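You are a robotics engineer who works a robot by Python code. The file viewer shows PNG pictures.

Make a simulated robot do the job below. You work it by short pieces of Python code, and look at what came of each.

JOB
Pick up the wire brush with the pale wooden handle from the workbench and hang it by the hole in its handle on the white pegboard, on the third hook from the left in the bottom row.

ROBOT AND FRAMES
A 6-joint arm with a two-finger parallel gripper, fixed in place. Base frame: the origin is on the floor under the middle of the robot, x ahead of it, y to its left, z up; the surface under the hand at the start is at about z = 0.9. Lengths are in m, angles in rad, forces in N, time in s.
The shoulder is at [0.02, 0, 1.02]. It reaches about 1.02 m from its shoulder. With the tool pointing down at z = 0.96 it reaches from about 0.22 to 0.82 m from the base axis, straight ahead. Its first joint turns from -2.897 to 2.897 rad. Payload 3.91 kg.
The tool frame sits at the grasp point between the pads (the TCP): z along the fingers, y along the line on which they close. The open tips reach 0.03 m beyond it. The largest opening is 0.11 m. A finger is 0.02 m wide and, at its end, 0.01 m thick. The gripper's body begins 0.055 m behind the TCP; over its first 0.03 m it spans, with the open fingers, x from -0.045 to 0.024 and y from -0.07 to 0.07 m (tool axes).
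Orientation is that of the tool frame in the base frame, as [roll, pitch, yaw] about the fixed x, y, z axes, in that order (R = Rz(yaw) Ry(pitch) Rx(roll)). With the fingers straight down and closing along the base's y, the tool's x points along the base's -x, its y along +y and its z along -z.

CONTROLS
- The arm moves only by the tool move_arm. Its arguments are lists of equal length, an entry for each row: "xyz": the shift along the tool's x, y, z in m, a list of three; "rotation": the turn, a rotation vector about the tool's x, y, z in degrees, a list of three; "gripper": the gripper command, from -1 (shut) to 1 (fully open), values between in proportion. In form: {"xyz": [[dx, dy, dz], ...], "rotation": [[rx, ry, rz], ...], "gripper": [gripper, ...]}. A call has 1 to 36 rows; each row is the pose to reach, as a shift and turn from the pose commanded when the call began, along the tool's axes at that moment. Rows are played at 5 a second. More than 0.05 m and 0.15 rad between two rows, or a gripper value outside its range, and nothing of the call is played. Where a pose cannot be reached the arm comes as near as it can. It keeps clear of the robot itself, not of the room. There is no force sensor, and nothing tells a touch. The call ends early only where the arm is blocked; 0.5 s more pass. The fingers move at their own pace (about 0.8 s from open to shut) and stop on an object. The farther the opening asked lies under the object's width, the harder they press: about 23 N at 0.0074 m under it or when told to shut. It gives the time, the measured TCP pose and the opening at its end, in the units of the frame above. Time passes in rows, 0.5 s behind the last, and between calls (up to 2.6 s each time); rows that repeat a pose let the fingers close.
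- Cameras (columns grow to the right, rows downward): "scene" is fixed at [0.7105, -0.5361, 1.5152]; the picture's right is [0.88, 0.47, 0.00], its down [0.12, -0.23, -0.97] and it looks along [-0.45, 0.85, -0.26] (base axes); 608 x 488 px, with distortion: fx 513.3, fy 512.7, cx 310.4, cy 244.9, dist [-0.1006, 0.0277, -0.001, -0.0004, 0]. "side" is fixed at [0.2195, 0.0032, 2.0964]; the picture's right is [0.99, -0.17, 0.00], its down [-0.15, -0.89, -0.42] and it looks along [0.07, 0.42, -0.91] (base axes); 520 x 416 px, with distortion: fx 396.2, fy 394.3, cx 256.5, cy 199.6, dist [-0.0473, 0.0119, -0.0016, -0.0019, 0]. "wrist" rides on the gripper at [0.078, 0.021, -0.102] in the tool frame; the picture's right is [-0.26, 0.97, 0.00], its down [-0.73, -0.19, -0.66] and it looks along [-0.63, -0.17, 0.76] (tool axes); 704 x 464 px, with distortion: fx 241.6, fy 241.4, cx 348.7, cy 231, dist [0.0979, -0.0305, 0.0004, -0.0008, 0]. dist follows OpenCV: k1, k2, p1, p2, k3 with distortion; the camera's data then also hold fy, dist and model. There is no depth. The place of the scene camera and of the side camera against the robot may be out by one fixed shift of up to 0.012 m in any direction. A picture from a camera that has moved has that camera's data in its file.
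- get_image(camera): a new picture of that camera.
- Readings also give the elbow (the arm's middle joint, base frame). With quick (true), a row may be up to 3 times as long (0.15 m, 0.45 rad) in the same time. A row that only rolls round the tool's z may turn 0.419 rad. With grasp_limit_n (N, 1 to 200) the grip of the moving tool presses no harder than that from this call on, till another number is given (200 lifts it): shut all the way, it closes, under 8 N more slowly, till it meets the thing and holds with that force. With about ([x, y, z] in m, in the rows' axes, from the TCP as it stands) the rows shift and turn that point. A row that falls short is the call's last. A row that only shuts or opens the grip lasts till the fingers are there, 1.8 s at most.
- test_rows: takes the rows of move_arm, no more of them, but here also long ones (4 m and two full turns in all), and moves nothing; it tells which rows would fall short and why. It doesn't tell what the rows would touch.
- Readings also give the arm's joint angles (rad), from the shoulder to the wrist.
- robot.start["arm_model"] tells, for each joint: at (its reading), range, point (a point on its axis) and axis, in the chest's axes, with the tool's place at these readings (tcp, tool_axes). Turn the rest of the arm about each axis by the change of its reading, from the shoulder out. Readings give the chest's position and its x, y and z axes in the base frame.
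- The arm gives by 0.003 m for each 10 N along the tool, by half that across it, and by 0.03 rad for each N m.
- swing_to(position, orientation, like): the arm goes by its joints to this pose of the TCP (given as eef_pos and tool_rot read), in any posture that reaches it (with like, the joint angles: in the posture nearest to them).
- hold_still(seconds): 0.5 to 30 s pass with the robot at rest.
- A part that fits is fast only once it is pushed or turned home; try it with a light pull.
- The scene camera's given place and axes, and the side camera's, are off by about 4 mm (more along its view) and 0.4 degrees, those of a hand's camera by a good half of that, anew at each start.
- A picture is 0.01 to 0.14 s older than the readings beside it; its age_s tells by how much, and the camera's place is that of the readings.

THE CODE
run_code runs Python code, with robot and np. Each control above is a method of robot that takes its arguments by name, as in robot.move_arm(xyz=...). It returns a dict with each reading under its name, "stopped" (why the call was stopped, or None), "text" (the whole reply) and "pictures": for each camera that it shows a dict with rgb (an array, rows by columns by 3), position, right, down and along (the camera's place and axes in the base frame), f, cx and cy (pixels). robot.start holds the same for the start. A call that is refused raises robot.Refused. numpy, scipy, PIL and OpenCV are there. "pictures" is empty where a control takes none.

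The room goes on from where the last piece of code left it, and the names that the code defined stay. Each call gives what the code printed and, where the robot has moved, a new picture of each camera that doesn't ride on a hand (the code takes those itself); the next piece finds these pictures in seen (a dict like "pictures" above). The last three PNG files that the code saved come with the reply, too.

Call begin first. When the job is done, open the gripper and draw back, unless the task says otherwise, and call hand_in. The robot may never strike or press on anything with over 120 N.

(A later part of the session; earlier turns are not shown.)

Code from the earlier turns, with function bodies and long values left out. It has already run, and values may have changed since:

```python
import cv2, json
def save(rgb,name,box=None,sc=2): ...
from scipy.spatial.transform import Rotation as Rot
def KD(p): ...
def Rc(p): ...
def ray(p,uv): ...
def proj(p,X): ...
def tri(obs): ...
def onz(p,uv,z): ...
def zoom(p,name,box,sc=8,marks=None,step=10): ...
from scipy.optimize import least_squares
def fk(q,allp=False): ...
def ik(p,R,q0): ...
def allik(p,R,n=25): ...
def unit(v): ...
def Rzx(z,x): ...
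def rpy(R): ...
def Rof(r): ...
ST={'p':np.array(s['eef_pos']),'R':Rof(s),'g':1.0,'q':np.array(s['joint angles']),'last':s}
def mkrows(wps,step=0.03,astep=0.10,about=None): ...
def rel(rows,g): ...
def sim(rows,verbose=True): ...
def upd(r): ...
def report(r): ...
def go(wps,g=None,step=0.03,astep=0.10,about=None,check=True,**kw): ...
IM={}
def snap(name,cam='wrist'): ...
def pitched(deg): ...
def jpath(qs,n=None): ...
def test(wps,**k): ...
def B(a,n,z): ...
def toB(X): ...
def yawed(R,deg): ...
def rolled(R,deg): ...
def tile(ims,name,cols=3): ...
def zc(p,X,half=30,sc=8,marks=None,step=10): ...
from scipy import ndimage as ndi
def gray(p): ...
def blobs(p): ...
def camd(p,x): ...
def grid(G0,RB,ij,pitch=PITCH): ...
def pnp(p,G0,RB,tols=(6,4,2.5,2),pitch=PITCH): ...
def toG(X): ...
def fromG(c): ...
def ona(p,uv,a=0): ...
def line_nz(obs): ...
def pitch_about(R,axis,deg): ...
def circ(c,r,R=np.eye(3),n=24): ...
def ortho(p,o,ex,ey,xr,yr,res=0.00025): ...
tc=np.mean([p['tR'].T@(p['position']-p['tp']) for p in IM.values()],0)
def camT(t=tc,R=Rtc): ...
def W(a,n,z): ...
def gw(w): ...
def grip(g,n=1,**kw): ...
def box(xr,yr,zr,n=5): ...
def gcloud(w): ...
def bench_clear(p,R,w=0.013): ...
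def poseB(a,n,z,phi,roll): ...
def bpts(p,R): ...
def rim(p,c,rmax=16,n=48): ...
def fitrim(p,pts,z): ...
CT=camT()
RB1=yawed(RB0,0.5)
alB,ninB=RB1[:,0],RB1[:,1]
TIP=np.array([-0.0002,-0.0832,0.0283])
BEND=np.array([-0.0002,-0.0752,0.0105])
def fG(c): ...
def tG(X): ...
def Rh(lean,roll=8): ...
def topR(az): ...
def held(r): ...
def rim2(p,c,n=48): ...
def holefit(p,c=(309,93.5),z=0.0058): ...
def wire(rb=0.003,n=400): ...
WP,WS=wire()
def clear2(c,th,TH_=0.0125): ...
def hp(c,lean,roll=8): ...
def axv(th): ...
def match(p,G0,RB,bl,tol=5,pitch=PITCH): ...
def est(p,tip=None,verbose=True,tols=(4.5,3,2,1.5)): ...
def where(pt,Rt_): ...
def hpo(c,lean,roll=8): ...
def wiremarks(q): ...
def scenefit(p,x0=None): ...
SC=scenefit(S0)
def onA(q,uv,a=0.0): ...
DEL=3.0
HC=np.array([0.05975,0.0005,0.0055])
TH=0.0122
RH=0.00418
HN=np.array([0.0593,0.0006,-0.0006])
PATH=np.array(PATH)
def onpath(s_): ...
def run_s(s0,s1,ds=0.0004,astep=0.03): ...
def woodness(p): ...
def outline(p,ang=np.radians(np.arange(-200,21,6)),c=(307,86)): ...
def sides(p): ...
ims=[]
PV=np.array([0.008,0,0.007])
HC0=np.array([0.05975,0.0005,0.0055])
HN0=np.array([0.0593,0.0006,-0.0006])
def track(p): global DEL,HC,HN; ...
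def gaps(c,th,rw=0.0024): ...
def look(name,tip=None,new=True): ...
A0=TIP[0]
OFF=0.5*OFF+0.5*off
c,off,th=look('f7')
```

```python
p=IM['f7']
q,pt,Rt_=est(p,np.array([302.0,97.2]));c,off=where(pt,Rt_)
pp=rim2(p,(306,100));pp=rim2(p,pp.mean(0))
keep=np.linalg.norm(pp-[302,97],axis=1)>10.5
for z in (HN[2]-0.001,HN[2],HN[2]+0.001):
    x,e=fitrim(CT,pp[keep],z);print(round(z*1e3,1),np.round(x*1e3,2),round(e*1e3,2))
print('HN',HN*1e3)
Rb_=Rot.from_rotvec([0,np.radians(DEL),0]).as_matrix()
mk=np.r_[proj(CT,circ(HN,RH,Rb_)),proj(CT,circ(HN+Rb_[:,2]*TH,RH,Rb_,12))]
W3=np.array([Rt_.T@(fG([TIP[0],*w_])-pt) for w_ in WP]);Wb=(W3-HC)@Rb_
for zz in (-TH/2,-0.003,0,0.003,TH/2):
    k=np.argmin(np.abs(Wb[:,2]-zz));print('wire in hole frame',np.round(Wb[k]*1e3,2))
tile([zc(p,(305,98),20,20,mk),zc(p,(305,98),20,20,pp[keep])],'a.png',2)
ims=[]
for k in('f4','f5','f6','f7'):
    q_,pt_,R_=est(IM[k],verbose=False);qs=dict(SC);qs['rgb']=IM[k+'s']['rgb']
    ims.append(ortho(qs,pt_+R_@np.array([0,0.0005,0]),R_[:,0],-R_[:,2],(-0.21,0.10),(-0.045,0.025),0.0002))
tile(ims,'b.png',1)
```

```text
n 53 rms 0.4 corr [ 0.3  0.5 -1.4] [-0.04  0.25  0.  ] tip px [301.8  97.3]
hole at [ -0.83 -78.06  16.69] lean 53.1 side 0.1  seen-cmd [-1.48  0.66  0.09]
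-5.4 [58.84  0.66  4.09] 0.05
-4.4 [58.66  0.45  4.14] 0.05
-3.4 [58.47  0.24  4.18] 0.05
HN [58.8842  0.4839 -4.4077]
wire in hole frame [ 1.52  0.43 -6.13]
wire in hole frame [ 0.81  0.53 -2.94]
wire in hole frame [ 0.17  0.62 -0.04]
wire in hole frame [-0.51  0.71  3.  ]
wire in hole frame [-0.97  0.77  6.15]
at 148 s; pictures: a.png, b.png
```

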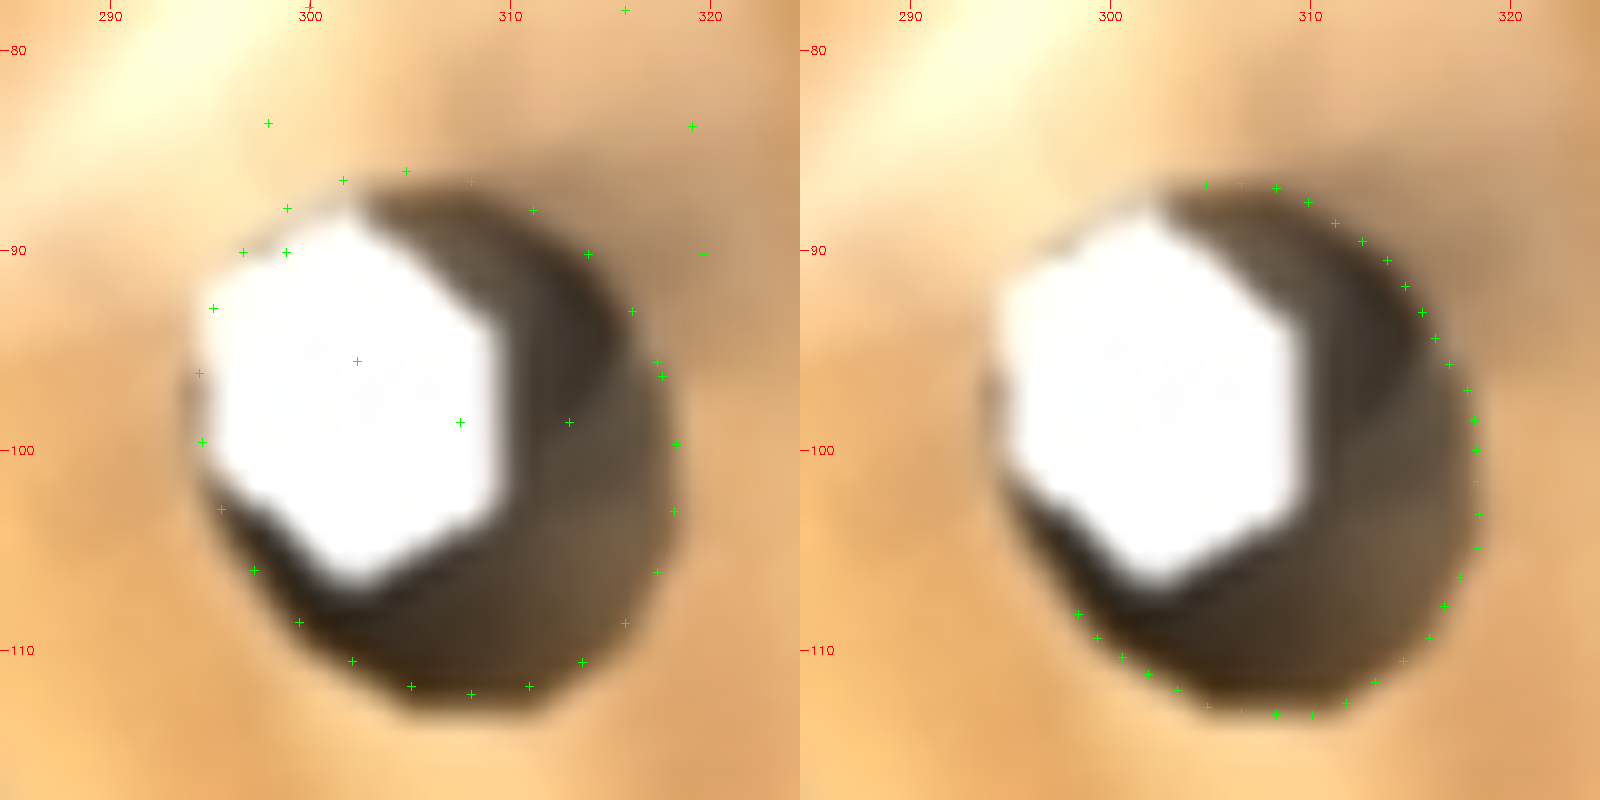

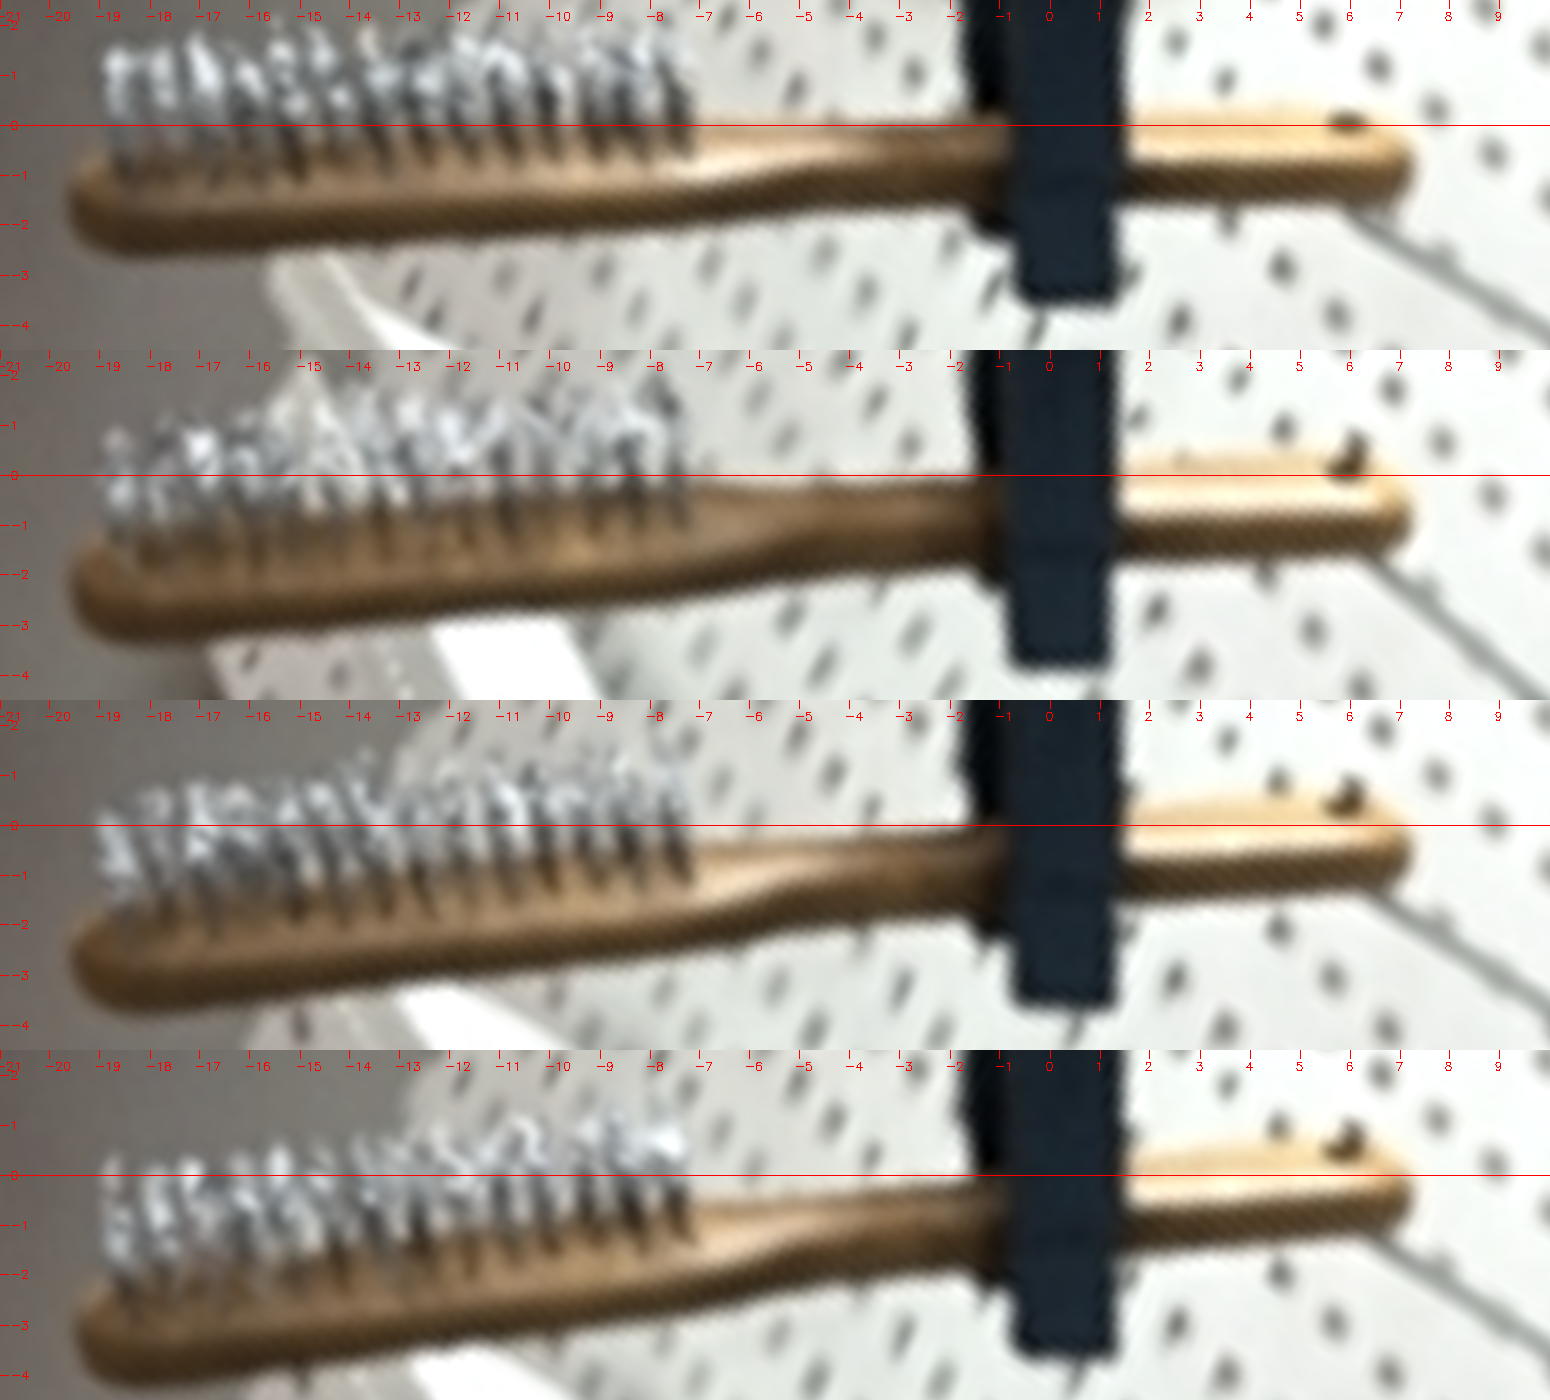

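```python
def hexc(p,c):
    g=np.asarray(p['rgb']).astype(float);m=(g.min(2)>238)
    L,n=ndi.label(m);k=L[int(round(c[1])),int(round(c[0]))]
    if k==0: return None
    yy,xx=np.nonzero(L==k)
    if not 90<len(xx)<300: return None
    return np.array([xx.mean(),yy.mean()])
def look(name,tip=None,new=True):
    global HC,HN
    p=snap(name) if new else IM[name]
    track(p);q,pt,Rt_=est(p,tip,verbose=False)
    if tip is None:
        tip=hexc(p,proj(q,fG(TIP)))
        if tip is not None and np.linalg.norm(tip-proj(q,fG(TIP)))>2.5: tip=None
    print('tip px',tip,'pnp',np.round(proj(q,fG(TIP)),1))
    q,pt,Rt_=est(p,tip,verbose=False)
    # refine from the visible part of the near rim
    pp=rim2(p,proj(CT,HN));tp_=proj(q,fG(TIP));bp_=proj(q,fG(BEND))
    seg=tp_+np.linspace(0,0.6,8)[:,None]*(bp_-tp_)
    keep=np.linalg.norm(pp[:,None]-seg[None],axis=2).min(1)>10.5
    if keep.sum()>14:
        P=np.array([onz(CT,uv,HN[2])[:2] for uv in pp[keep]])
        x=least_squares(lambda x:np.linalg.norm(P-x,axis=1)-0.00416,HN[:2],loss='soft_l1',f_scale=0.0001).x
        d=np.r_[x-HN[:2],0];print('rim corr',np.round(d*1e3,2),keep.sum())
        if np.linalg.norm(d)<0.0007: HC=HC+d;HN=HN+d
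    c,off=where(pt,Rt_)
    ax=(Rt_@np.array([np.sin(np.radians(DEL)),0,np.cos(np.radians(DEL))]))@RB1;th=np.degrees(np.arctan2(-ax[2],ax[1]))
    print('gaps far/near/low',gaps(c[1:],th))
    ps=snap(name+'s','scene') if new else IM[name+'s']
    tile([zc(p,(303,85),40,8,None),zc(p,(303,85),40,8,np.r_[wiremarks(q),proj(CT,circ(HN,RH,n=8))]),zoom(ps,None,(440,152,480,192),16,marks=proj(SC,pt+Rt_@HN),step=5)],'a.png',3)
    return c,off,th
def nudge(dx=0,dy=0,dz=0,dth=0,step=0.0004,astep=0.02):
    # in the hole's frame (mm): x towards the handle's end, z along the hole; dth changes the lean
    Rb_=ST['R']@Rot.from_rotvec([0,np.radians(DEL),0]).as_matrix()
    cen=ST['p']+ST['R']@HC+Rb_@np.array([dx,dy,dz])*1e-3
    R=Rot.from_rotvec(-alB*np.radians(dth)).as_matrix()@ST['R']
    n=int(max(1,np.ceil(np.linalg.norm([dx,dy,dz])*1e-3/step),np.ceil(abs(np.radians(dth))/astep)))
    c0=ST['p']+ST['R']@HC;R0=ST['R'];wp=[]
    for k in range(1,n+1):
        Rk_=Rot.from_rotvec(-alB*np.radians(dth)*k/n).as_matrix()@R0;wp.append((c0+(cen-c0)*k/n-Rk_@HC,Rk_))
    return go(wp,step=0.01,astep=0.05,about=HC)
c,off,th=look('f7',new=False)
r=nudge(0.6,0.5,0);c,off,th=look('f8')
r=nudge(0,0,1.0);c,off,th=look('f9')
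```

```text
track dz -3.30 -4.69 d [ 0.03 -0.12 -3.86] DEL 7.2
tip px [301.9634  97.3598] pnp [300.9  97.8]
rim corr [-0.19 -0.02  0.  ] 21
hole at [ -0.86 -78.19  16.6 ] lean 53.1 side 0.1  seen-cmd [-1.46  0.7   0.08]
gaps far/near/low [1.53 0.12 0.83]
t 148.2 pos [0.4378, 0.5444, 1.3604] err mm [-2.4 -0.2 -0. ] rot err deg [ 0.07 -0.27 -0.13] w 0.0203 q [-0.934, 0.613, 0.0, 0.48, -0.061, 1.534, -2.869] stopped None
track dz -3.55 -4.89 d [ 0.03 -0.11 -4.09] DEL 7.5
tip px [301.9625  97.4125] pnp [300.8  97.9]
rim corr [-0.18 -0.02  0.  ] 21
hole at [ -0.87 -78.23  16.65] lean 52.9 side 0.1  seen-cmd [-2.06  0.34 -0.38]
gaps far/near/low [1.61 0.08 0.8 ]
t 149.0 pos [0.4398, 0.5453, 1.3605] err mm [-0.8  0.3  0.9] rot err deg [ 0.07 -0.27 -0.13] w 0.0203 q [-0.932, 0.616, 0.0, 0.475, -0.061, 1.536, -2.871] stopped None
track dz -3.62 -5.10 d [ 0.01 -0.12 -4.21] DEL 7.6
tip px [299.9308 102.7547] pnp [298.2 103.1]
rim corr [-0.18 -0.01  0.  ] 20
hole at [  0.32 -77.03  16.34] lean 52.8 side 0.1  seen-cmd [-0.87  1.02  0.01]
gaps far/near/low [1.37 1.03 0.02]
at 149 s; pictures: scene, side, a.png
```

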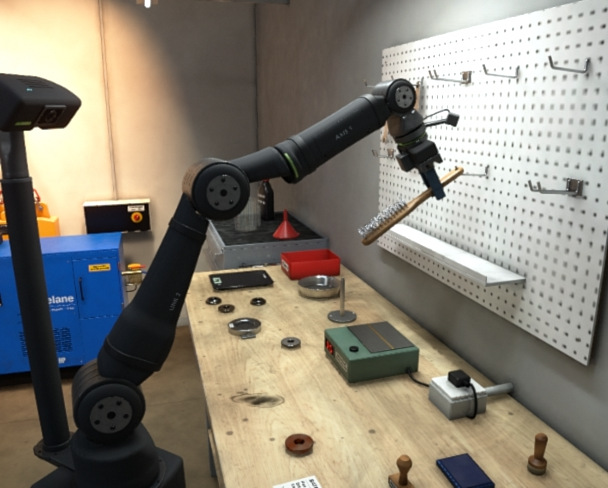

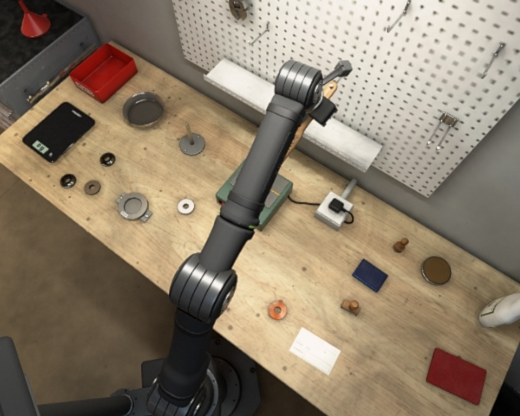

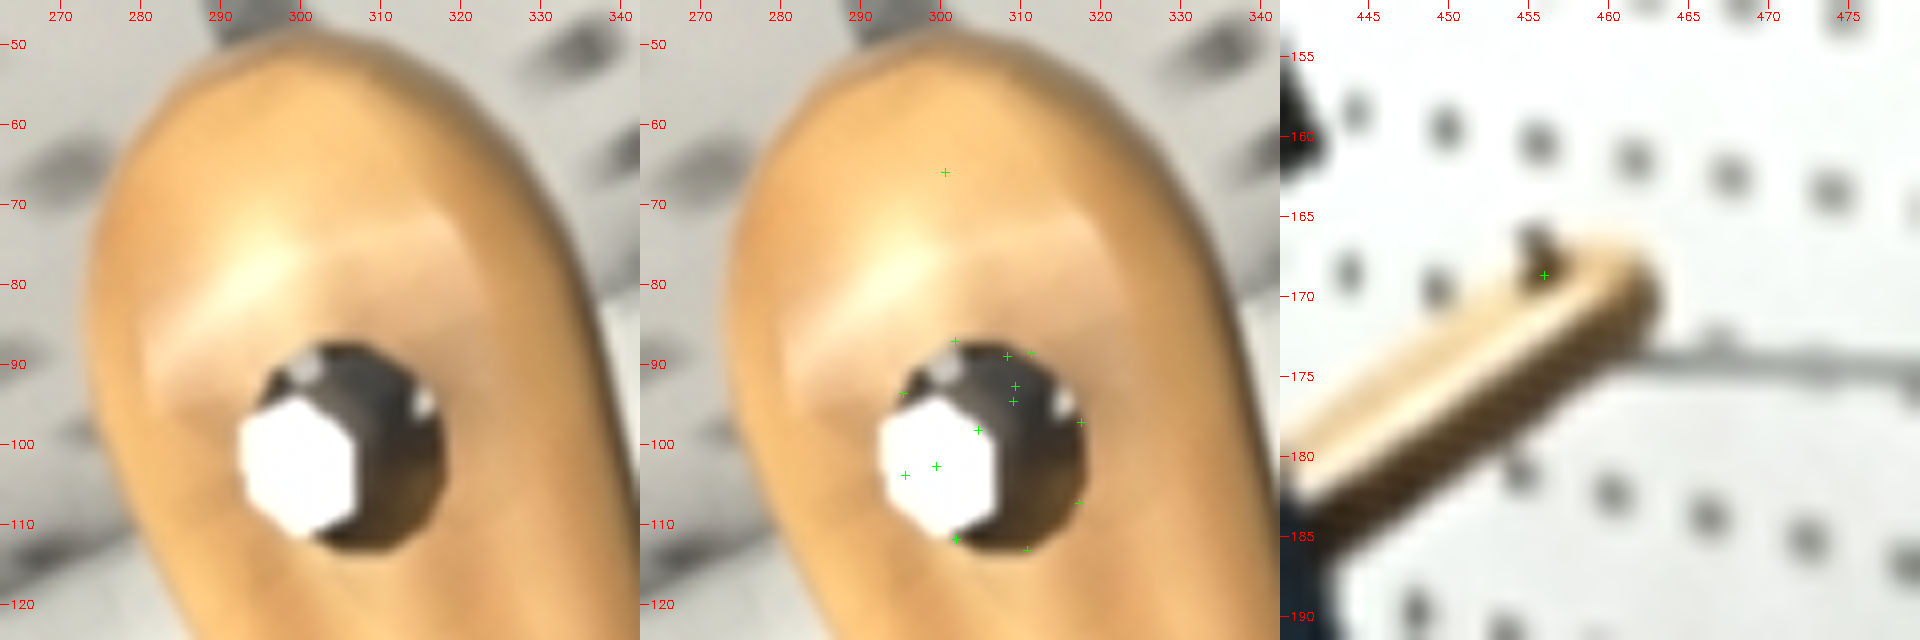

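```python
OFF=np.array([-0.0012,0.0010,0.0])
def tgt(s_,bx=-0.0003,bz=0.0004,dth=1.0):
    c_,th_=onpath(s_);ax=axv(th_);up=np.array([0,-ax[2],ax[1]])
    return c_+bx*up+bz*ax,th_+dth
def run_t(s0,s1,ds=0.0003,**k):
    n=int(max(1,round(abs(s1-s0)/ds)))
    return go([hpo(*tgt(s_,**k)) for s_ in np.linspace(s0,s1,n+1)],step=0.004,astep=0.03,about=HC)
r=run_t(0.0143,0.0150);c,off,th=look('f10');print('target',tgt(0.015))
```

```text
t 150.0 pos [0.4413, 0.5458, 1.3562] err mm [-0.4 -0.5  0.6] rot err deg [ 0.05  0.07 -0.05] w 0.0203 q [-0.93, 0.583, 0.0, 0.548, -0.058, 1.452, -2.871] stopped None
track dz -4.73 -7.18 d [ 0.06 -0.19 -5.71] DEL 9.2
tip px None pnp [295.4 101.4]
rim corr [-0.56 -0.11  0.  ] 24
hole at [  0.44 -77.46  15.26] lean 48.8 side -0.2  seen-cmd [-0.38  1.24 -0.29]
gaps far/near/low [ 0.77 -0.29  0.73]
target (array([-0.0002, -0.0766,  0.0144]), np.float64(50.5))
at 150 s; pictures: scene, side, a.png
```

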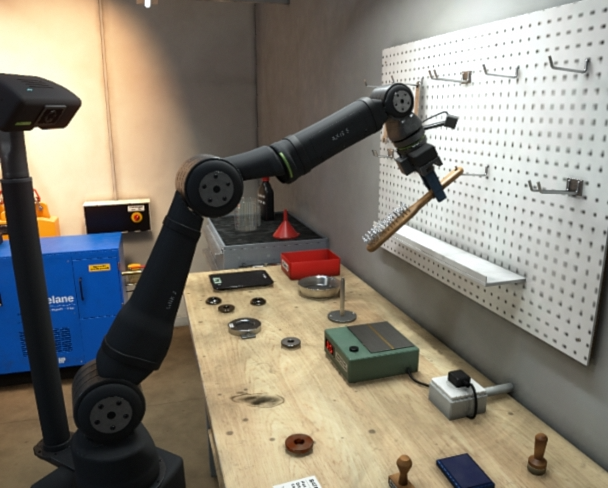

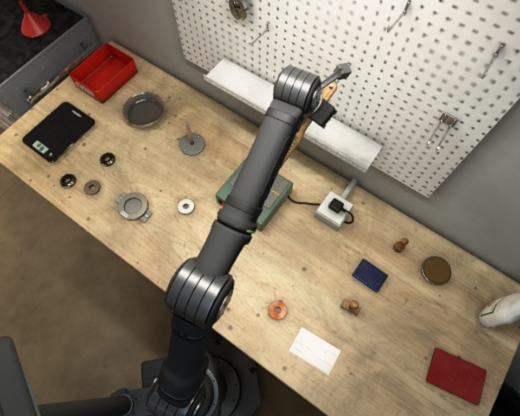

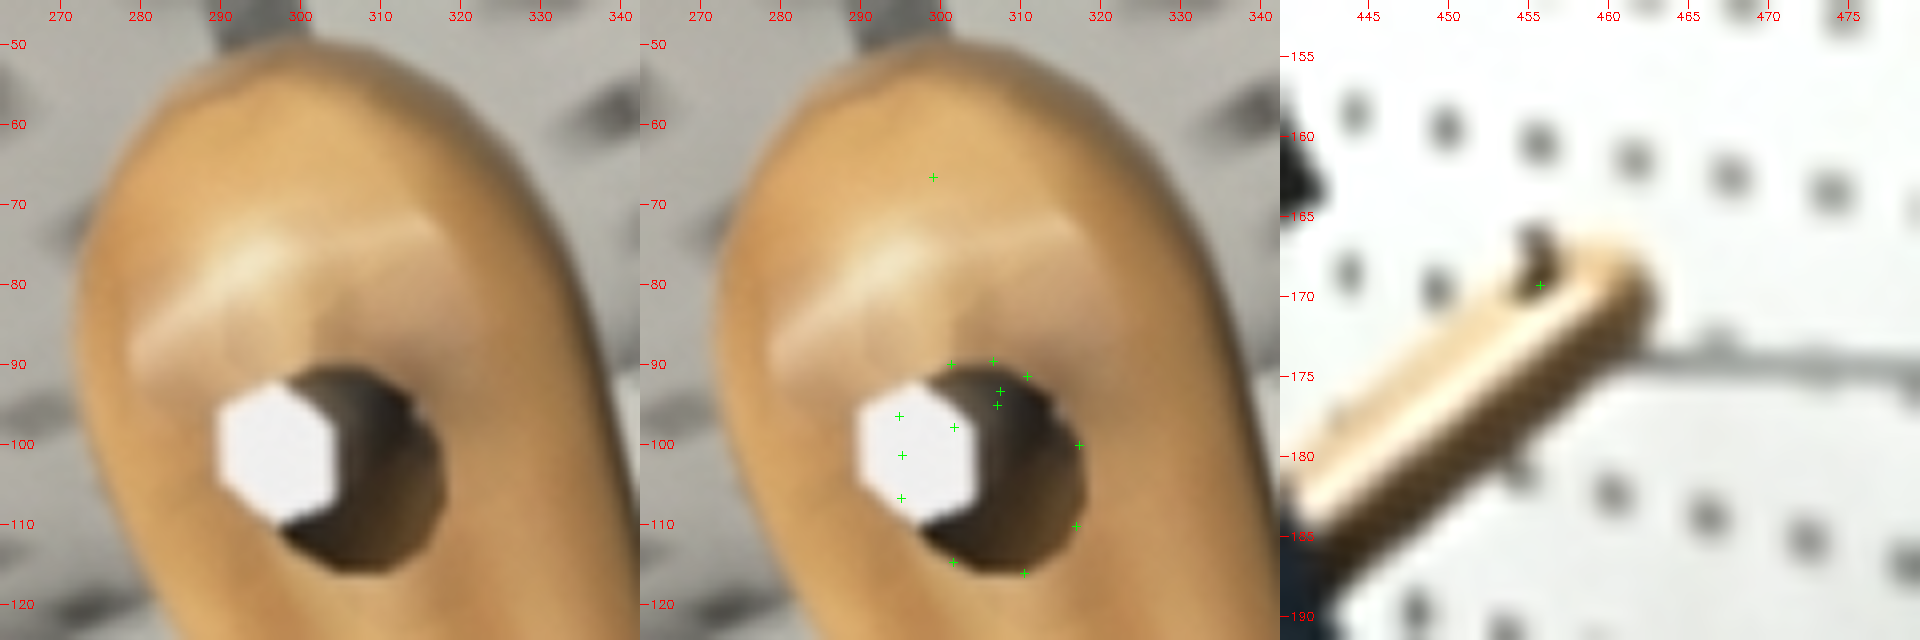

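```python
def hexc(p,c):
    g=np.asarray(p['rgb']).astype(float);ci=(int(round(c[1])),int(round(c[0])))
    ref=g[ci[0]-2:ci[0]+3,ci[1]-2:ci[1]+3].reshape(-1,3).mean(0)
    m=np.linalg.norm(g-ref,axis=2)<28
    m=ndi.binary_opening(m,iterations=1)
    L,n=ndi.label(m);k=L[ci]
    if k==0: return None
    yy,xx=np.nonzero(L==k)
    if not 90<len(xx)<300: return None
    return np.array([xx.mean(),yy.mean()])
c,off,th=look('f10',new=False)
OFF=np.array([-0.0010,0.0010,0.0])
r=run_t(0.0153,0.0172,bx=-0.0001,bz=0.0,dth=0.5);c,off,th=look('f11');print('target',tgt(0.0172,-0.0001,0,0.5))
```

```text
track dz -4.73 -7.18 d [ 0.06 -0.19 -5.71] DEL 9.2
tip px [297.129  101.0129] pnp [295.4 101.4]
rim corr [-0.55 -0.08  0.  ] 21
hole at [  0.1  -77.5   15.58] lean 48.9 side -0.1  seen-cmd [-0.75  1.2   0.02]
gaps far/near/low [ 1.08 -0.19  0.55]
t 151.7 pos [0.4455, 0.5513, 1.349] err mm [-0.3  0.8  0.6] rot err deg [-0.19  0.4   0.09] w 0.0204 q [-0.934, 0.527, 0.0, 0.682, -0.07, 1.276, -2.864] stopped None
track dz -5.26 -8.35 d [ 0.   -0.24 -6.5 ] DEL 10.1
tip px [295.5251 100.8715] pnp [294.5 100.6]
rim corr [-0.77 -0.15  0.  ] 22
hole at [ -0.19 -75.24  14.71] lean 42.3 side -0.1  seen-cmd [-1.11  1.22  0.3 ]
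gaps far/near/low [ 1.17  0.7  -0.86]
target (array([-0.0002, -0.0754,  0.0135]), np.float64(42.800000000000004))
at 152 s; pictures: scene, side, a.png
```

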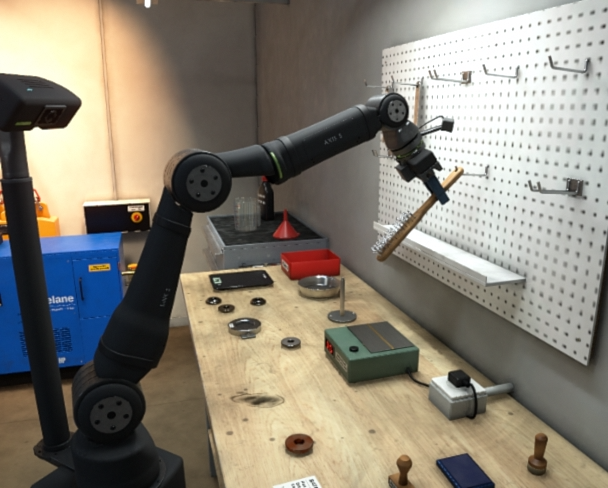

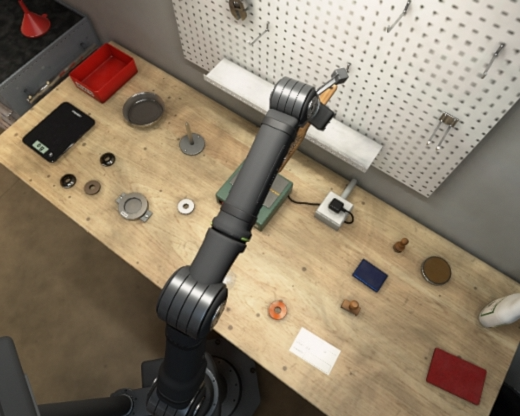

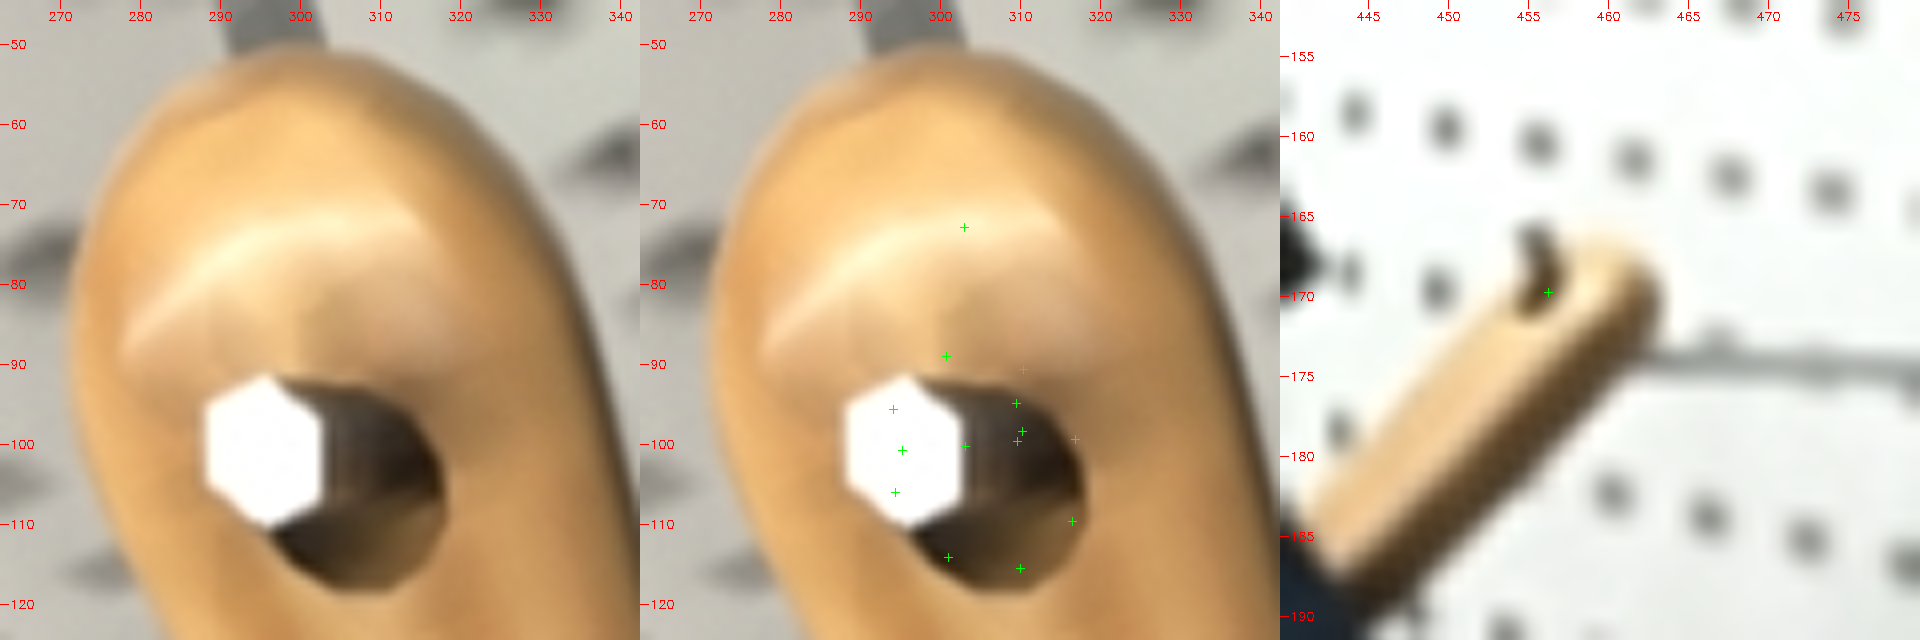

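```python
def headangle(name,pt,Rt_):
    # near lower edge of the head, as the scene camera sees it, in the tool frame
    qs=dict(SC);qs['rgb']=IM[name+'s']['rgb']
    res=0.0004;xr=(-0.21,0.10);yr=(-0.08,0.025)
    im=ortho(qs,pt+Rt_@np.array([0,0.0135,0]),Rt_[:,0],-Rt_[:,2],xr,yr,res)
    return im
ims=[]
for k in('f4','f7','f10','f11'):
    q_,pt_,R_=est(IM[k],verbose=False);ims.append(cv2.resize(headangle(k,pt_,R_),None,fx=2,fy=2)[:400])
tile(ims,'b.png',1)
import inspect
def look(name,tip=None,new=True):
    global HC,HN
    p=snap(name) if new else IM[name]
    track(p);q,pt,Rt_=est(p,tip,verbose=False)
    if tip is None:
        tip=hexc(p,proj(q,fG(TIP)))
        if tip is not None and np.linalg.norm(tip-proj(q,fG(TIP)))>2.5: tip=None
    print('tip px',tip,'pnp',np.round(proj(q,fG(TIP)),1))
    q,pt,Rt_=est(p,tip,verbose=False)
    pp=rim2(p,proj(CT,HN+[-0.0006,0,0]));tp_=proj(q,fG(TIP));bp_=proj(q,fG(BEND))
    seg=tp_+np.linspace(0,0.6,8)[:,None]*(bp_-tp_)
    keep=np.linalg.norm(pp[:,None]-seg[None],axis=2).min(1)>10.5
    if keep.sum()>12:
        P=np.array([onz(CT,uv,HN[2])[:2] for uv in pp[keep]])
        x=least_squares(lambda x:np.linalg.norm(P-x,axis=1)-0.00416,HN[:2],loss='soft_l1',f_scale=0.0001).x
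        d=np.r_[x-HN[:2],0];print('rim corr',np.round(d*1e3,2),keep.sum())
        if np.linalg.norm(d)<0.0016: HC=HC+d;HN=HN+d
    c,off=where(pt,Rt_)
    ax=(Rt_@np.array([np.sin(np.radians(DEL)),0,np.cos(np.radians(DEL))]))@RB1;th=np.degrees(np.arctan2(-ax[2],ax[1]))
    print('gaps far/near/low',gaps(c[1:],th))
    ps=snap(name+'s','scene') if new else IM[name+'s']
    tile([zc(p,(303,88),40,8,None),zc(p,(303,88),40,8,np.r_[wiremarks(q),proj(CT,circ(HN,RH,n=8))]),zoom(ps,None,(440,152,480,192),16,marks=proj(SC,pt+Rt_@HN),step=5)],'a.png',3)
    return c,off,th
c,off,th=look('f11',new=False)
```

```text
track dz -5.26 -8.35 d [ 0.   -0.24 -6.5 ] DEL 10.1
tip px [295.5251 100.8715] pnp [294.5 100.6]
rim corr [-0.94 -0.14  0.  ] 24
hole at [ -0.45 -75.96  14.16] lean 42.3 side -0.1  seen-cmd [-1.11  1.21  0.31]
gaps far/near/low [ 0.58 -0.19  0.03]
at 152 s; pictures: b.png, a.png
```

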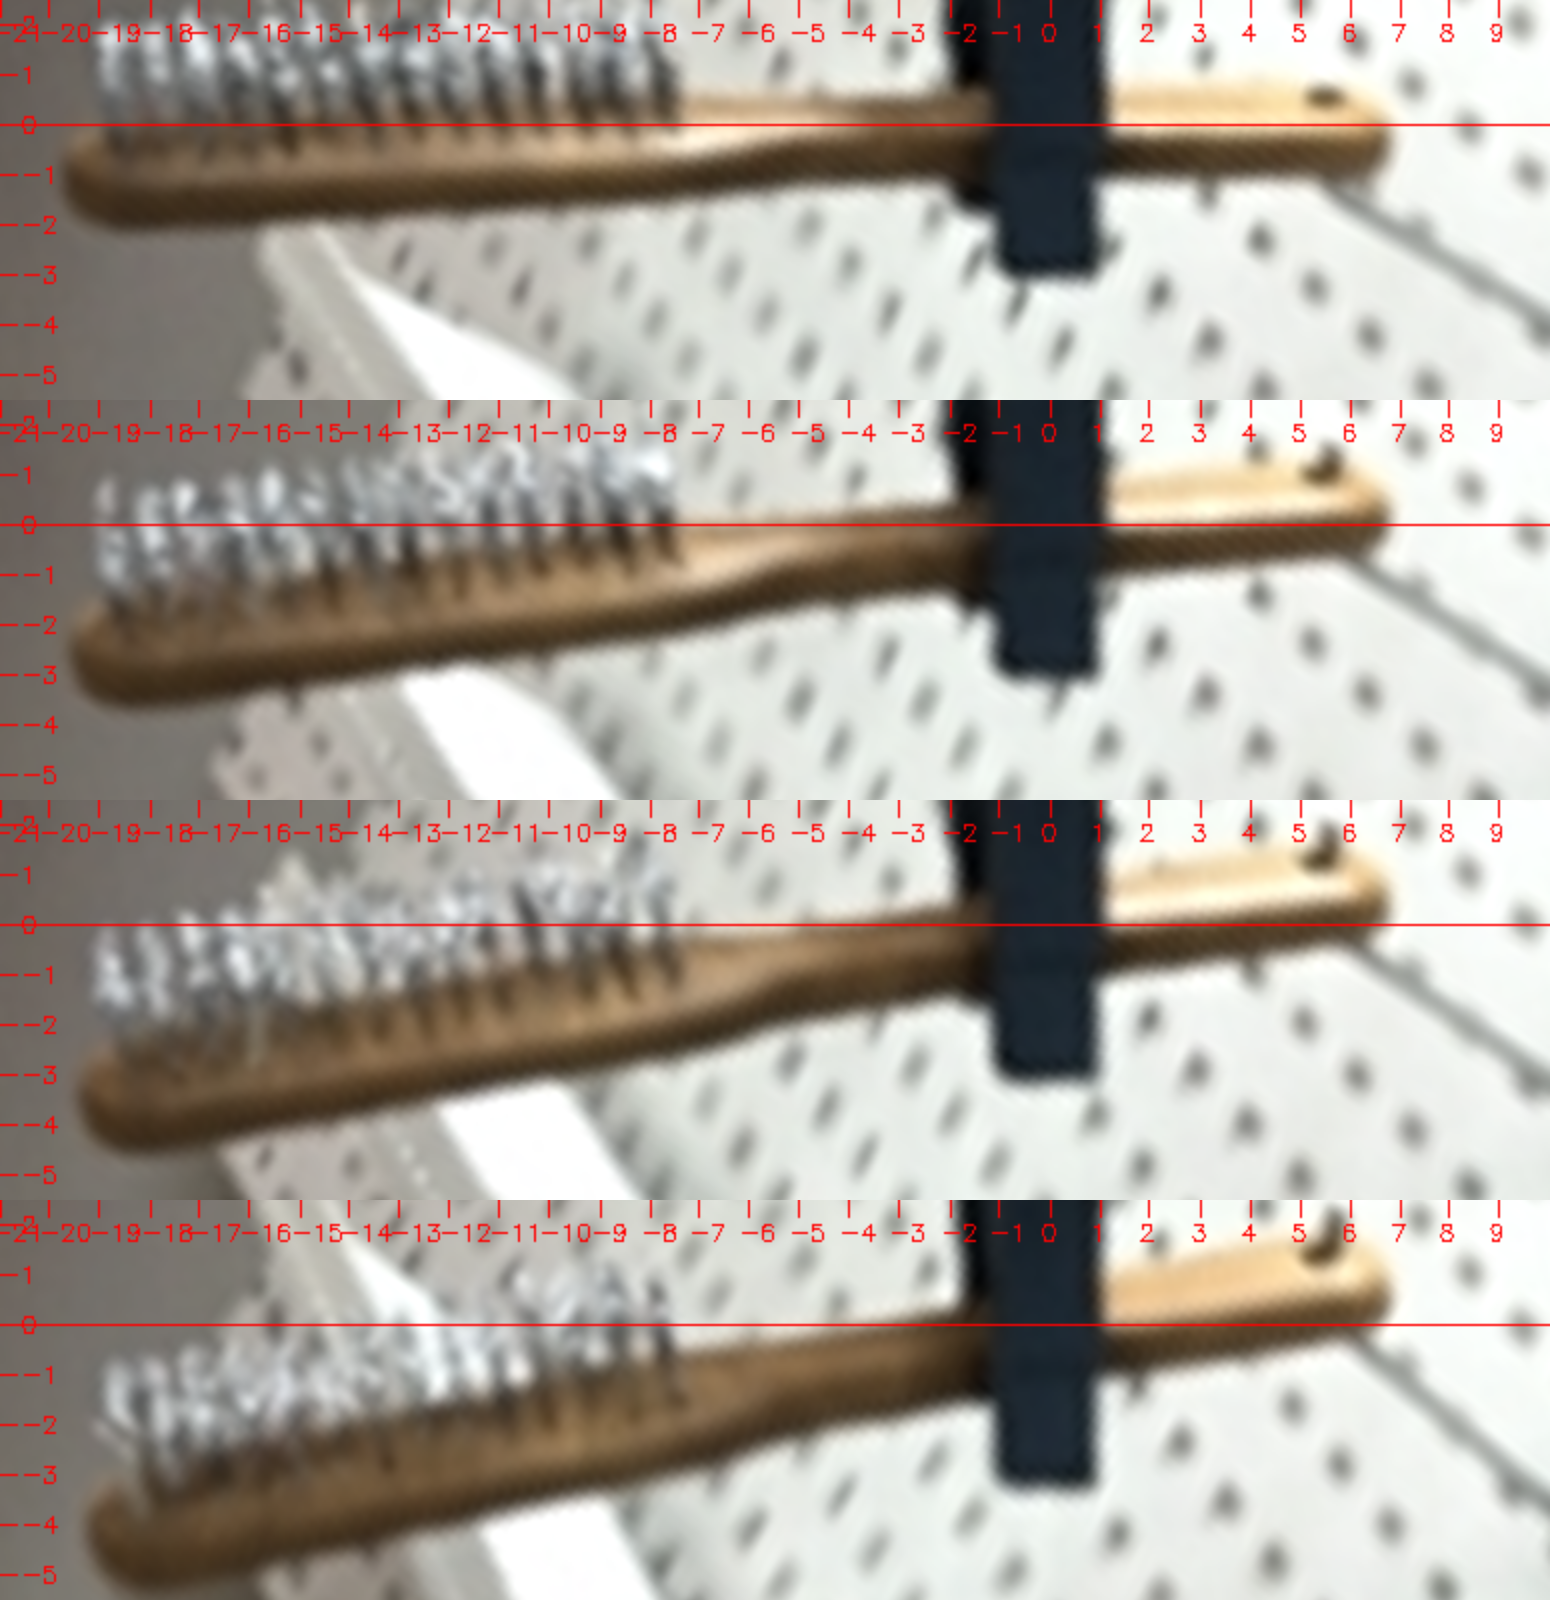

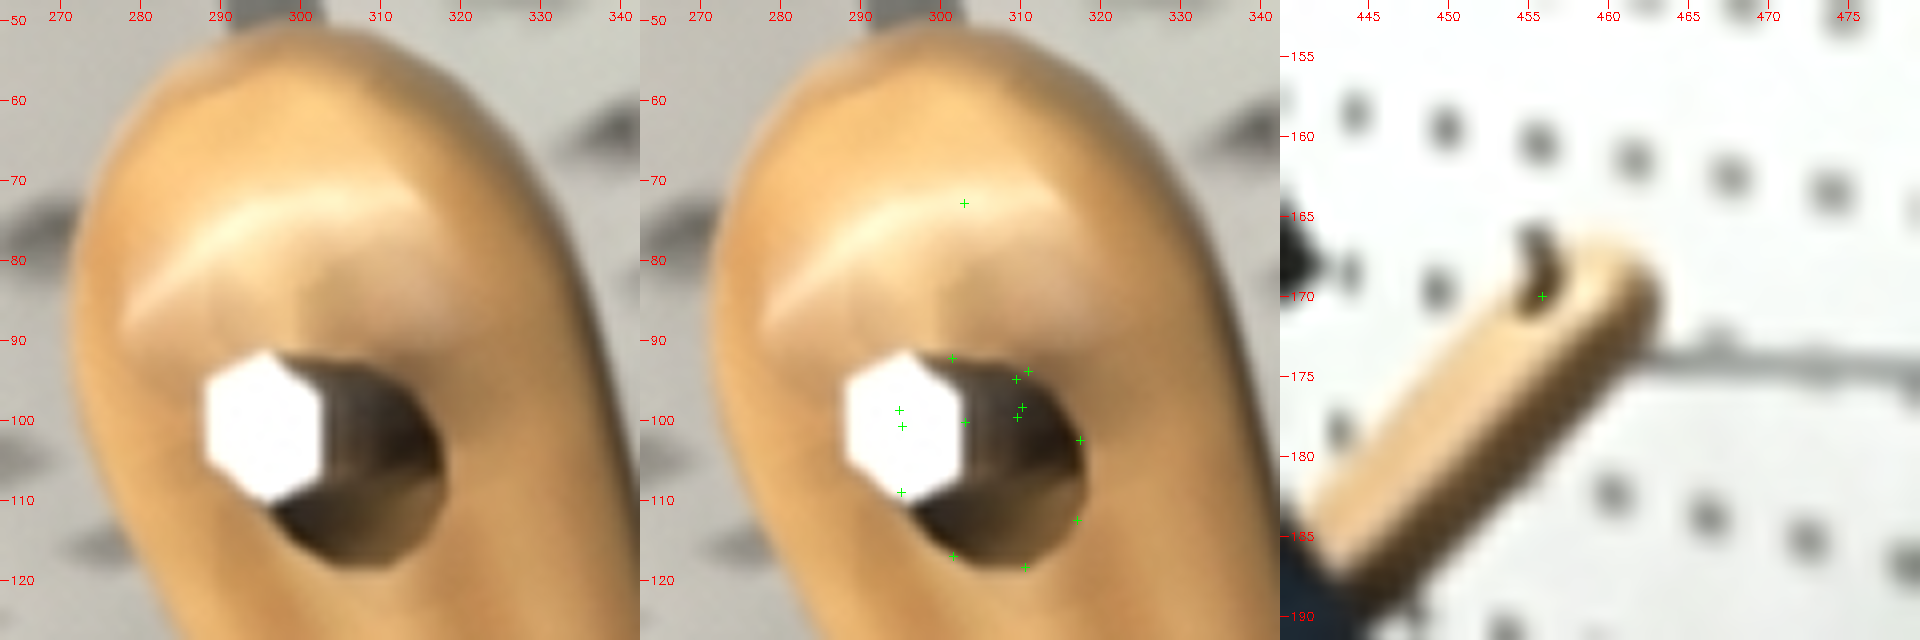

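```python
def edgepts(name,pt,Rt_,pose,xs_):
    # follow the brush's near lower edge in the scene picture; pose=(dx,dz,delta) about PV; returns offsets in the brush frame
    g=np.asarray(IM[name+'s']['rgb']).astype(float);w=woodness(IM[name+'s']);lum=g.mean(2)
    Rp=Rot.from_rotvec([0,np.radians(pose[2]),0]).as_matrix();out=[]
    for x_ in xs_:
        yy=0.0135 if x_<-0.06 else 0.0095
        zz=np.arange(0.004,0.03,0.0001);acc=0
        for dx in(-0.003,0,0.003):
            P=np.c_[np.full_like(zz,x_+dx),np.full_like(zz,yy),zz];P=(P-PV)@Rp.T+PV+[pose[0],0,pose[1]]
            uv=proj(SC,P@Rt_.T+pt);acc=acc+ndi.map_coordinates(lum,[uv[:,1],uv[:,0]],order=3)
        d=ndi.gaussian_filter1d(acc,6,order=1);out.append(zz[np.argmax(d)])
    return np.array(out)
XS=np.r_[np.arange(-0.17,-0.075,0.01),np.arange(-0.05,-0.024,0.008),np.arange(0.018,0.05,0.005)]
q_,pt_,R_=est(IM['f3'],verbose=False);REF=edgepts('f3',pt_,R_,(0,0,0),XS);print(np.round(REF*1e3,1))
def scenepose(name,pt,Rt_,d0):
    pose=np.array([0,0,d0],float)
    for it in range(4):
        e=edgepts(name,pt,Rt_,pose,XS)-REF
        r_=least_squares(lambda v:v[0]-(XS-PV[0])*v[1]-e,[0,0],loss='soft_l1',f_scale=0.0003)
        pose[1]+=r_.x[0];pose[2]+=np.degrees(r_.x[1])
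    return pose,np.median(np.abs(r_.fun))
for k,d0 in (('f1',0),('f2',0),('f4',0),('f5',1.5),('f7',4.5),('f9',5),('f10',8),('f11',9.5)):
    q_,pt_,R_=est(IM[k],verbose=False);pose,e=scenepose(k,pt_,R_,d0)
    Rp=Rot.from_rotvec([0,np.radians(pose[2]),0]).as_matrix()
    print(k,np.round(pose*[1e3,1e3,1],2),round(e*1e3,2),np.round(((HN0-PV)@Rp.T+PV+[0,0,pose[1]])*1e3,2))
```

```text
[20.8 20.1 20.  19.  18.6 17.9 17.4 17.  16.4 16.  14.4 14.1 13.9 13.7
 13.1 13.1 12.9 12.9 12.9 13.  13.2]
f1 [ 0.   -0.66 -0.02] 0.1 [59.3   0.6  -1.25]
f2 [ 0.  -0.2  0. ] 0.1 [59.3   0.6  -0.81]
f4 [ 0.   -0.52  0.14] 0.1 [59.28  0.6  -1.25]
f5 [0.   0.56 1.63] 0.1 [59.06  0.6  -1.5 ]
f7 [ 0.   -0.46  4.78] 0.1 [58.49  0.6  -5.31]
f9 [ 0.   -0.56  5.15] 0.1 [58.41  0.6  -5.74]
f10 [ 0.   -0.35  7.46] 0.1 [57.88  0.6  -7.55]
f11 [0.   0.63 9.41] 0.21 [57.37  0.6  -8.26]
at 152 s; pictures: none, as the robot has not moved
```

```python
STATE={'d':9.4}
def look(name,tip=None,new=True):
    global HC,HN,DEL
    p=snap(name) if new else IM[name]
    ps=snap(name+'s','scene') if new else IM[name+'s']
    q,pt,Rt_=est(p,tip,verbose=False)
    if tip is None:
        tip=hexc(p,proj(q,fG(TIP)))
        if tip is not None and np.linalg.norm(tip-proj(q,fG(TIP)))>2.5: tip=None
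    print('tip px',tip,'pnp',np.round(proj(q,fG(TIP)),1))
    q,pt,Rt_=est(p,tip,verbose=False)
    pose,e=scenepose(name,pt,Rt_,STATE['d']);STATE['d']=pose[2];DEL=3+pose[2]
    Rp=Rot.from_rotvec([0,np.radians(pose[2]),0]).as_matrix();Rb_=Rot.from_rotvec([0,np.radians(DEL),0]).as_matrix()
    HN=(HN0-PV)@Rp.T+PV+[0,0,0.6*(pose[1]+0.0003)]
    print('pivot',np.round(pose*[1e3,1e3,1],2),round(e*1e3,2))
    guess=HN+STATE.get('corr',0)
    pp=rim2(p,proj(CT,guess));tp_=proj(q,fG(TIP));bp_=proj(q,fG(BEND))
    seg=tp_+np.linspace(0,0.6,8)[:,None]*(bp_-tp_)
    keep=np.linalg.norm(pp[:,None]-seg[None],axis=2).min(1)>10.5
    if keep.sum()>12:
        def onpl(uv):
            o,d=ray(CT,uv);X=o+d*((HN-o)@Rb_[:,2])/(d@Rb_[:,2]);return ((X-HN)@Rb_)[:2]
        P=np.array([onpl(uv) for uv in pp[keep]])
        x=least_squares(lambda x:np.linalg.norm(P-x,axis=1)-0.00416,[0,0],loss='soft_l1',f_scale=0.0001).x
        d=Rb_@np.r_[x,0];print('rim corr',np.round(d*1e3,2),keep.sum())
        if np.linalg.norm(d)<0.003: STATE['corr']=d
    HN=HN+STATE.get('corr',0);HC=HN+Rp@(HC0-HN0)
    c,off=where(pt,Rt_)
    ax=(Rt_@Rb_[:,2])@RB1;th=np.degrees(np.arctan2(-ax[2],ax[1]))
    print('gaps far/near/low',gaps(c[1:],th))
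    tile([zc(p,(303,92),40,8,None),zc(p,(303,92),40,8,np.r_[wiremarks(q),proj(CT,circ(HN,RH,Rb_,n=8))]),zoom(ps,None,(440,152,480,192),16,marks=proj(SC,pt+Rt_@HN),step=5)],'a.png',3)
    return c,off,th
for k,d0 in(('f7',4.8),('f9',5),('f10',7.4),('f11',9.4)):
    STATE['d']=d0;print(k);c,off,th=look(k,new=False)
```

```text
f7
tip px [302.0173  97.1734] pnp [300.9  97.8]
pivot [ 0.   -0.12  4.78] 0.1
rim corr [ 0.15 -0.12 -0.02] 23
hole at [ -0.87 -78.4   16.92] lean 52.6 side 0.2  seen-cmd [-1.83 -3.22  4.41]
gaps far/near/low [ 1.91 -0.01  0.74]
f9
tip px [299.908  102.8405] pnp [298.2 103.1]
pivot [ 0.   -0.13  5.18] 0.1
rim corr [ 0.2  -0.13 -0.03] 22
hole at [  0.35 -77.18  16.68] lean 52.3 side 0.2  seen-cmd [-0.62 -1.77  3.87]
gaps far/near/low [ 1.77  0.96 -0.11]
f10
tip px [297.129  101.0129] pnp [295.4 101.4]
pivot [0.   0.17 7.49] 0.1
rim corr [ 0.23 -0.18 -0.04] 24
hole at [  0.22 -77.84  16.28] lean 47.7 side 0.1  seen-cmd [-0.7  -1.07  2.13]
gaps far/near/low [ 1.92 -0.37  0.23]
f11
tip px [295.5251 100.8715] pnp [294.5 100.6]
pivot [0.   0.81 9.46] 0.21
rim corr [ 0.33 -0.15 -0.07] 27
hole at [ -0.15 -76.59  15.43] lean 40.0 side 0.2  seen-cmd [-1.1   1.22  0.31]
gaps far/near/low [ 2.11 -0.54 -0.64]
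at 152 s; pictures: a.png
```

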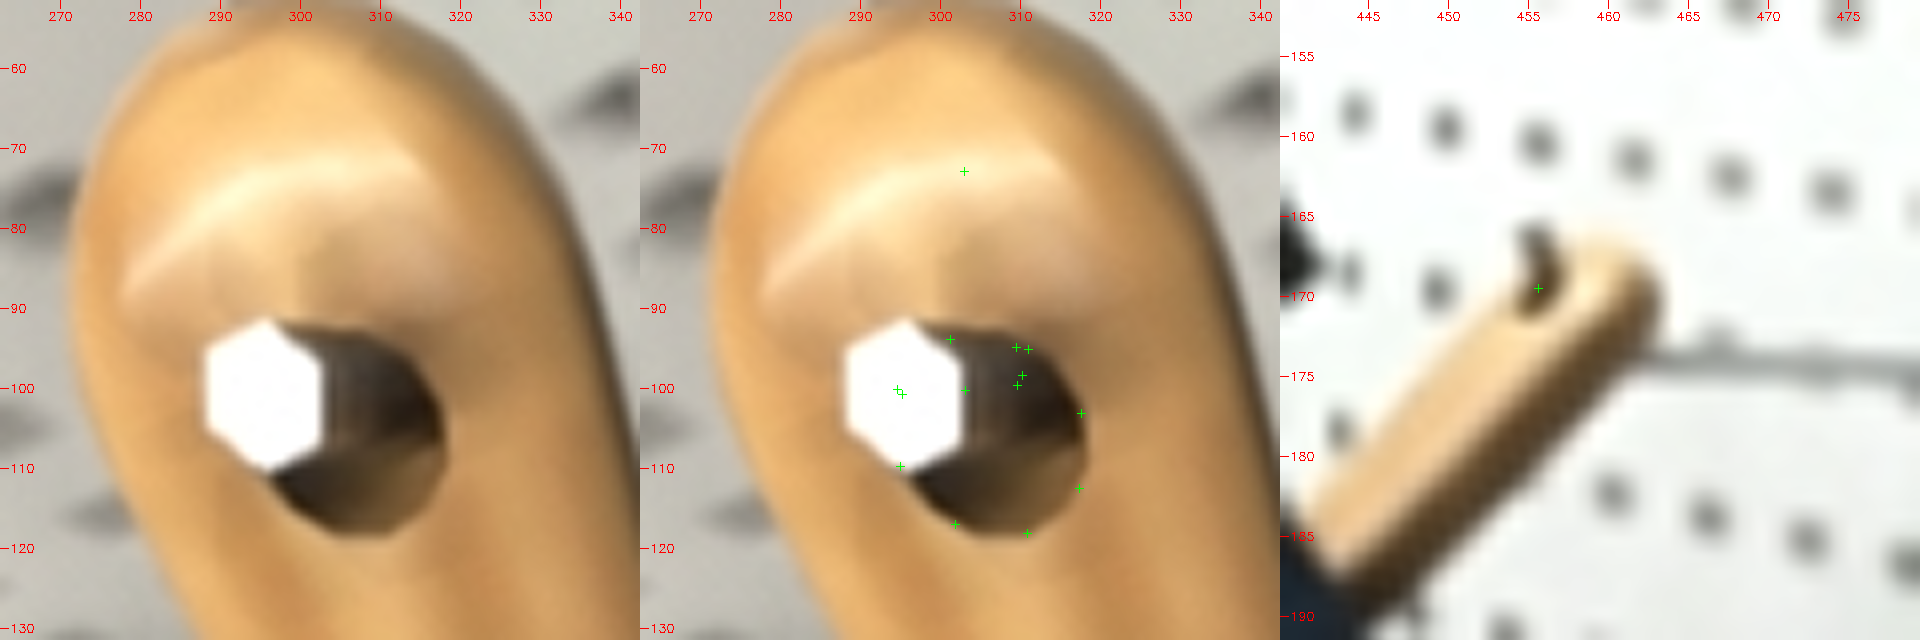

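```python
def pathc(th_):
    m=(PATH[:,3]<58.9)&(PATH[:,3]>14.1);T=PATH[m][::-1]
    return np.array([TIP[0],np.interp(th_,T[:,3],T[:,1]),np.interp(th_,T[:,3],T[:,2])])
print(pathc(40)*1e3,pathc(34)*1e3,c*1e3)
dc=c-pathc(th);dc[0]=0
OFF=np.array([-0.0011,0.0011,0.0002])
ths=np.linspace(th,34,8)[1:]
r=go([hpo(pathc(t_)+dc*(1-0.3*k/6),t_) for k,t_ in enumerate(ths)],step=0.004,astep=0.03,about=HC)
c,off,th=look('f12');print('target',(pathc(34)+0.7*dc)*1e3)
```

```text
[ -0.2    -74.8802  13.2008] [ -0.2    -73.8707  12.4037] [ -0.1478 -76.5863  15.4262]
t 153.5 pos [0.4488, 0.5539, 1.3436] err mm [-0.9 -0.4  0.7] rot err deg [-0.29  0.37  0.46] w 0.0205 q [-0.93, 0.483, 0.0, 0.796, -0.073, 1.11, -2.869] stopped None
tip px [291.2188  98.0833] pnp [289.4  97.8]
pivot [0.   0.44 9.38] 0.1
rim corr [ 0.3  -0.14 -0.07] 32
hole at [  0.12 -75.44  14.2 ] lean 34.6 side -0.5  seen-cmd [-0.79  0.83  0.34]
gaps far/near/low [ 1.65 -0.69 -0.65]
target [ -0.2    -75.0655  13.9619]
at 154 s; pictures: scene, side, a.png
```

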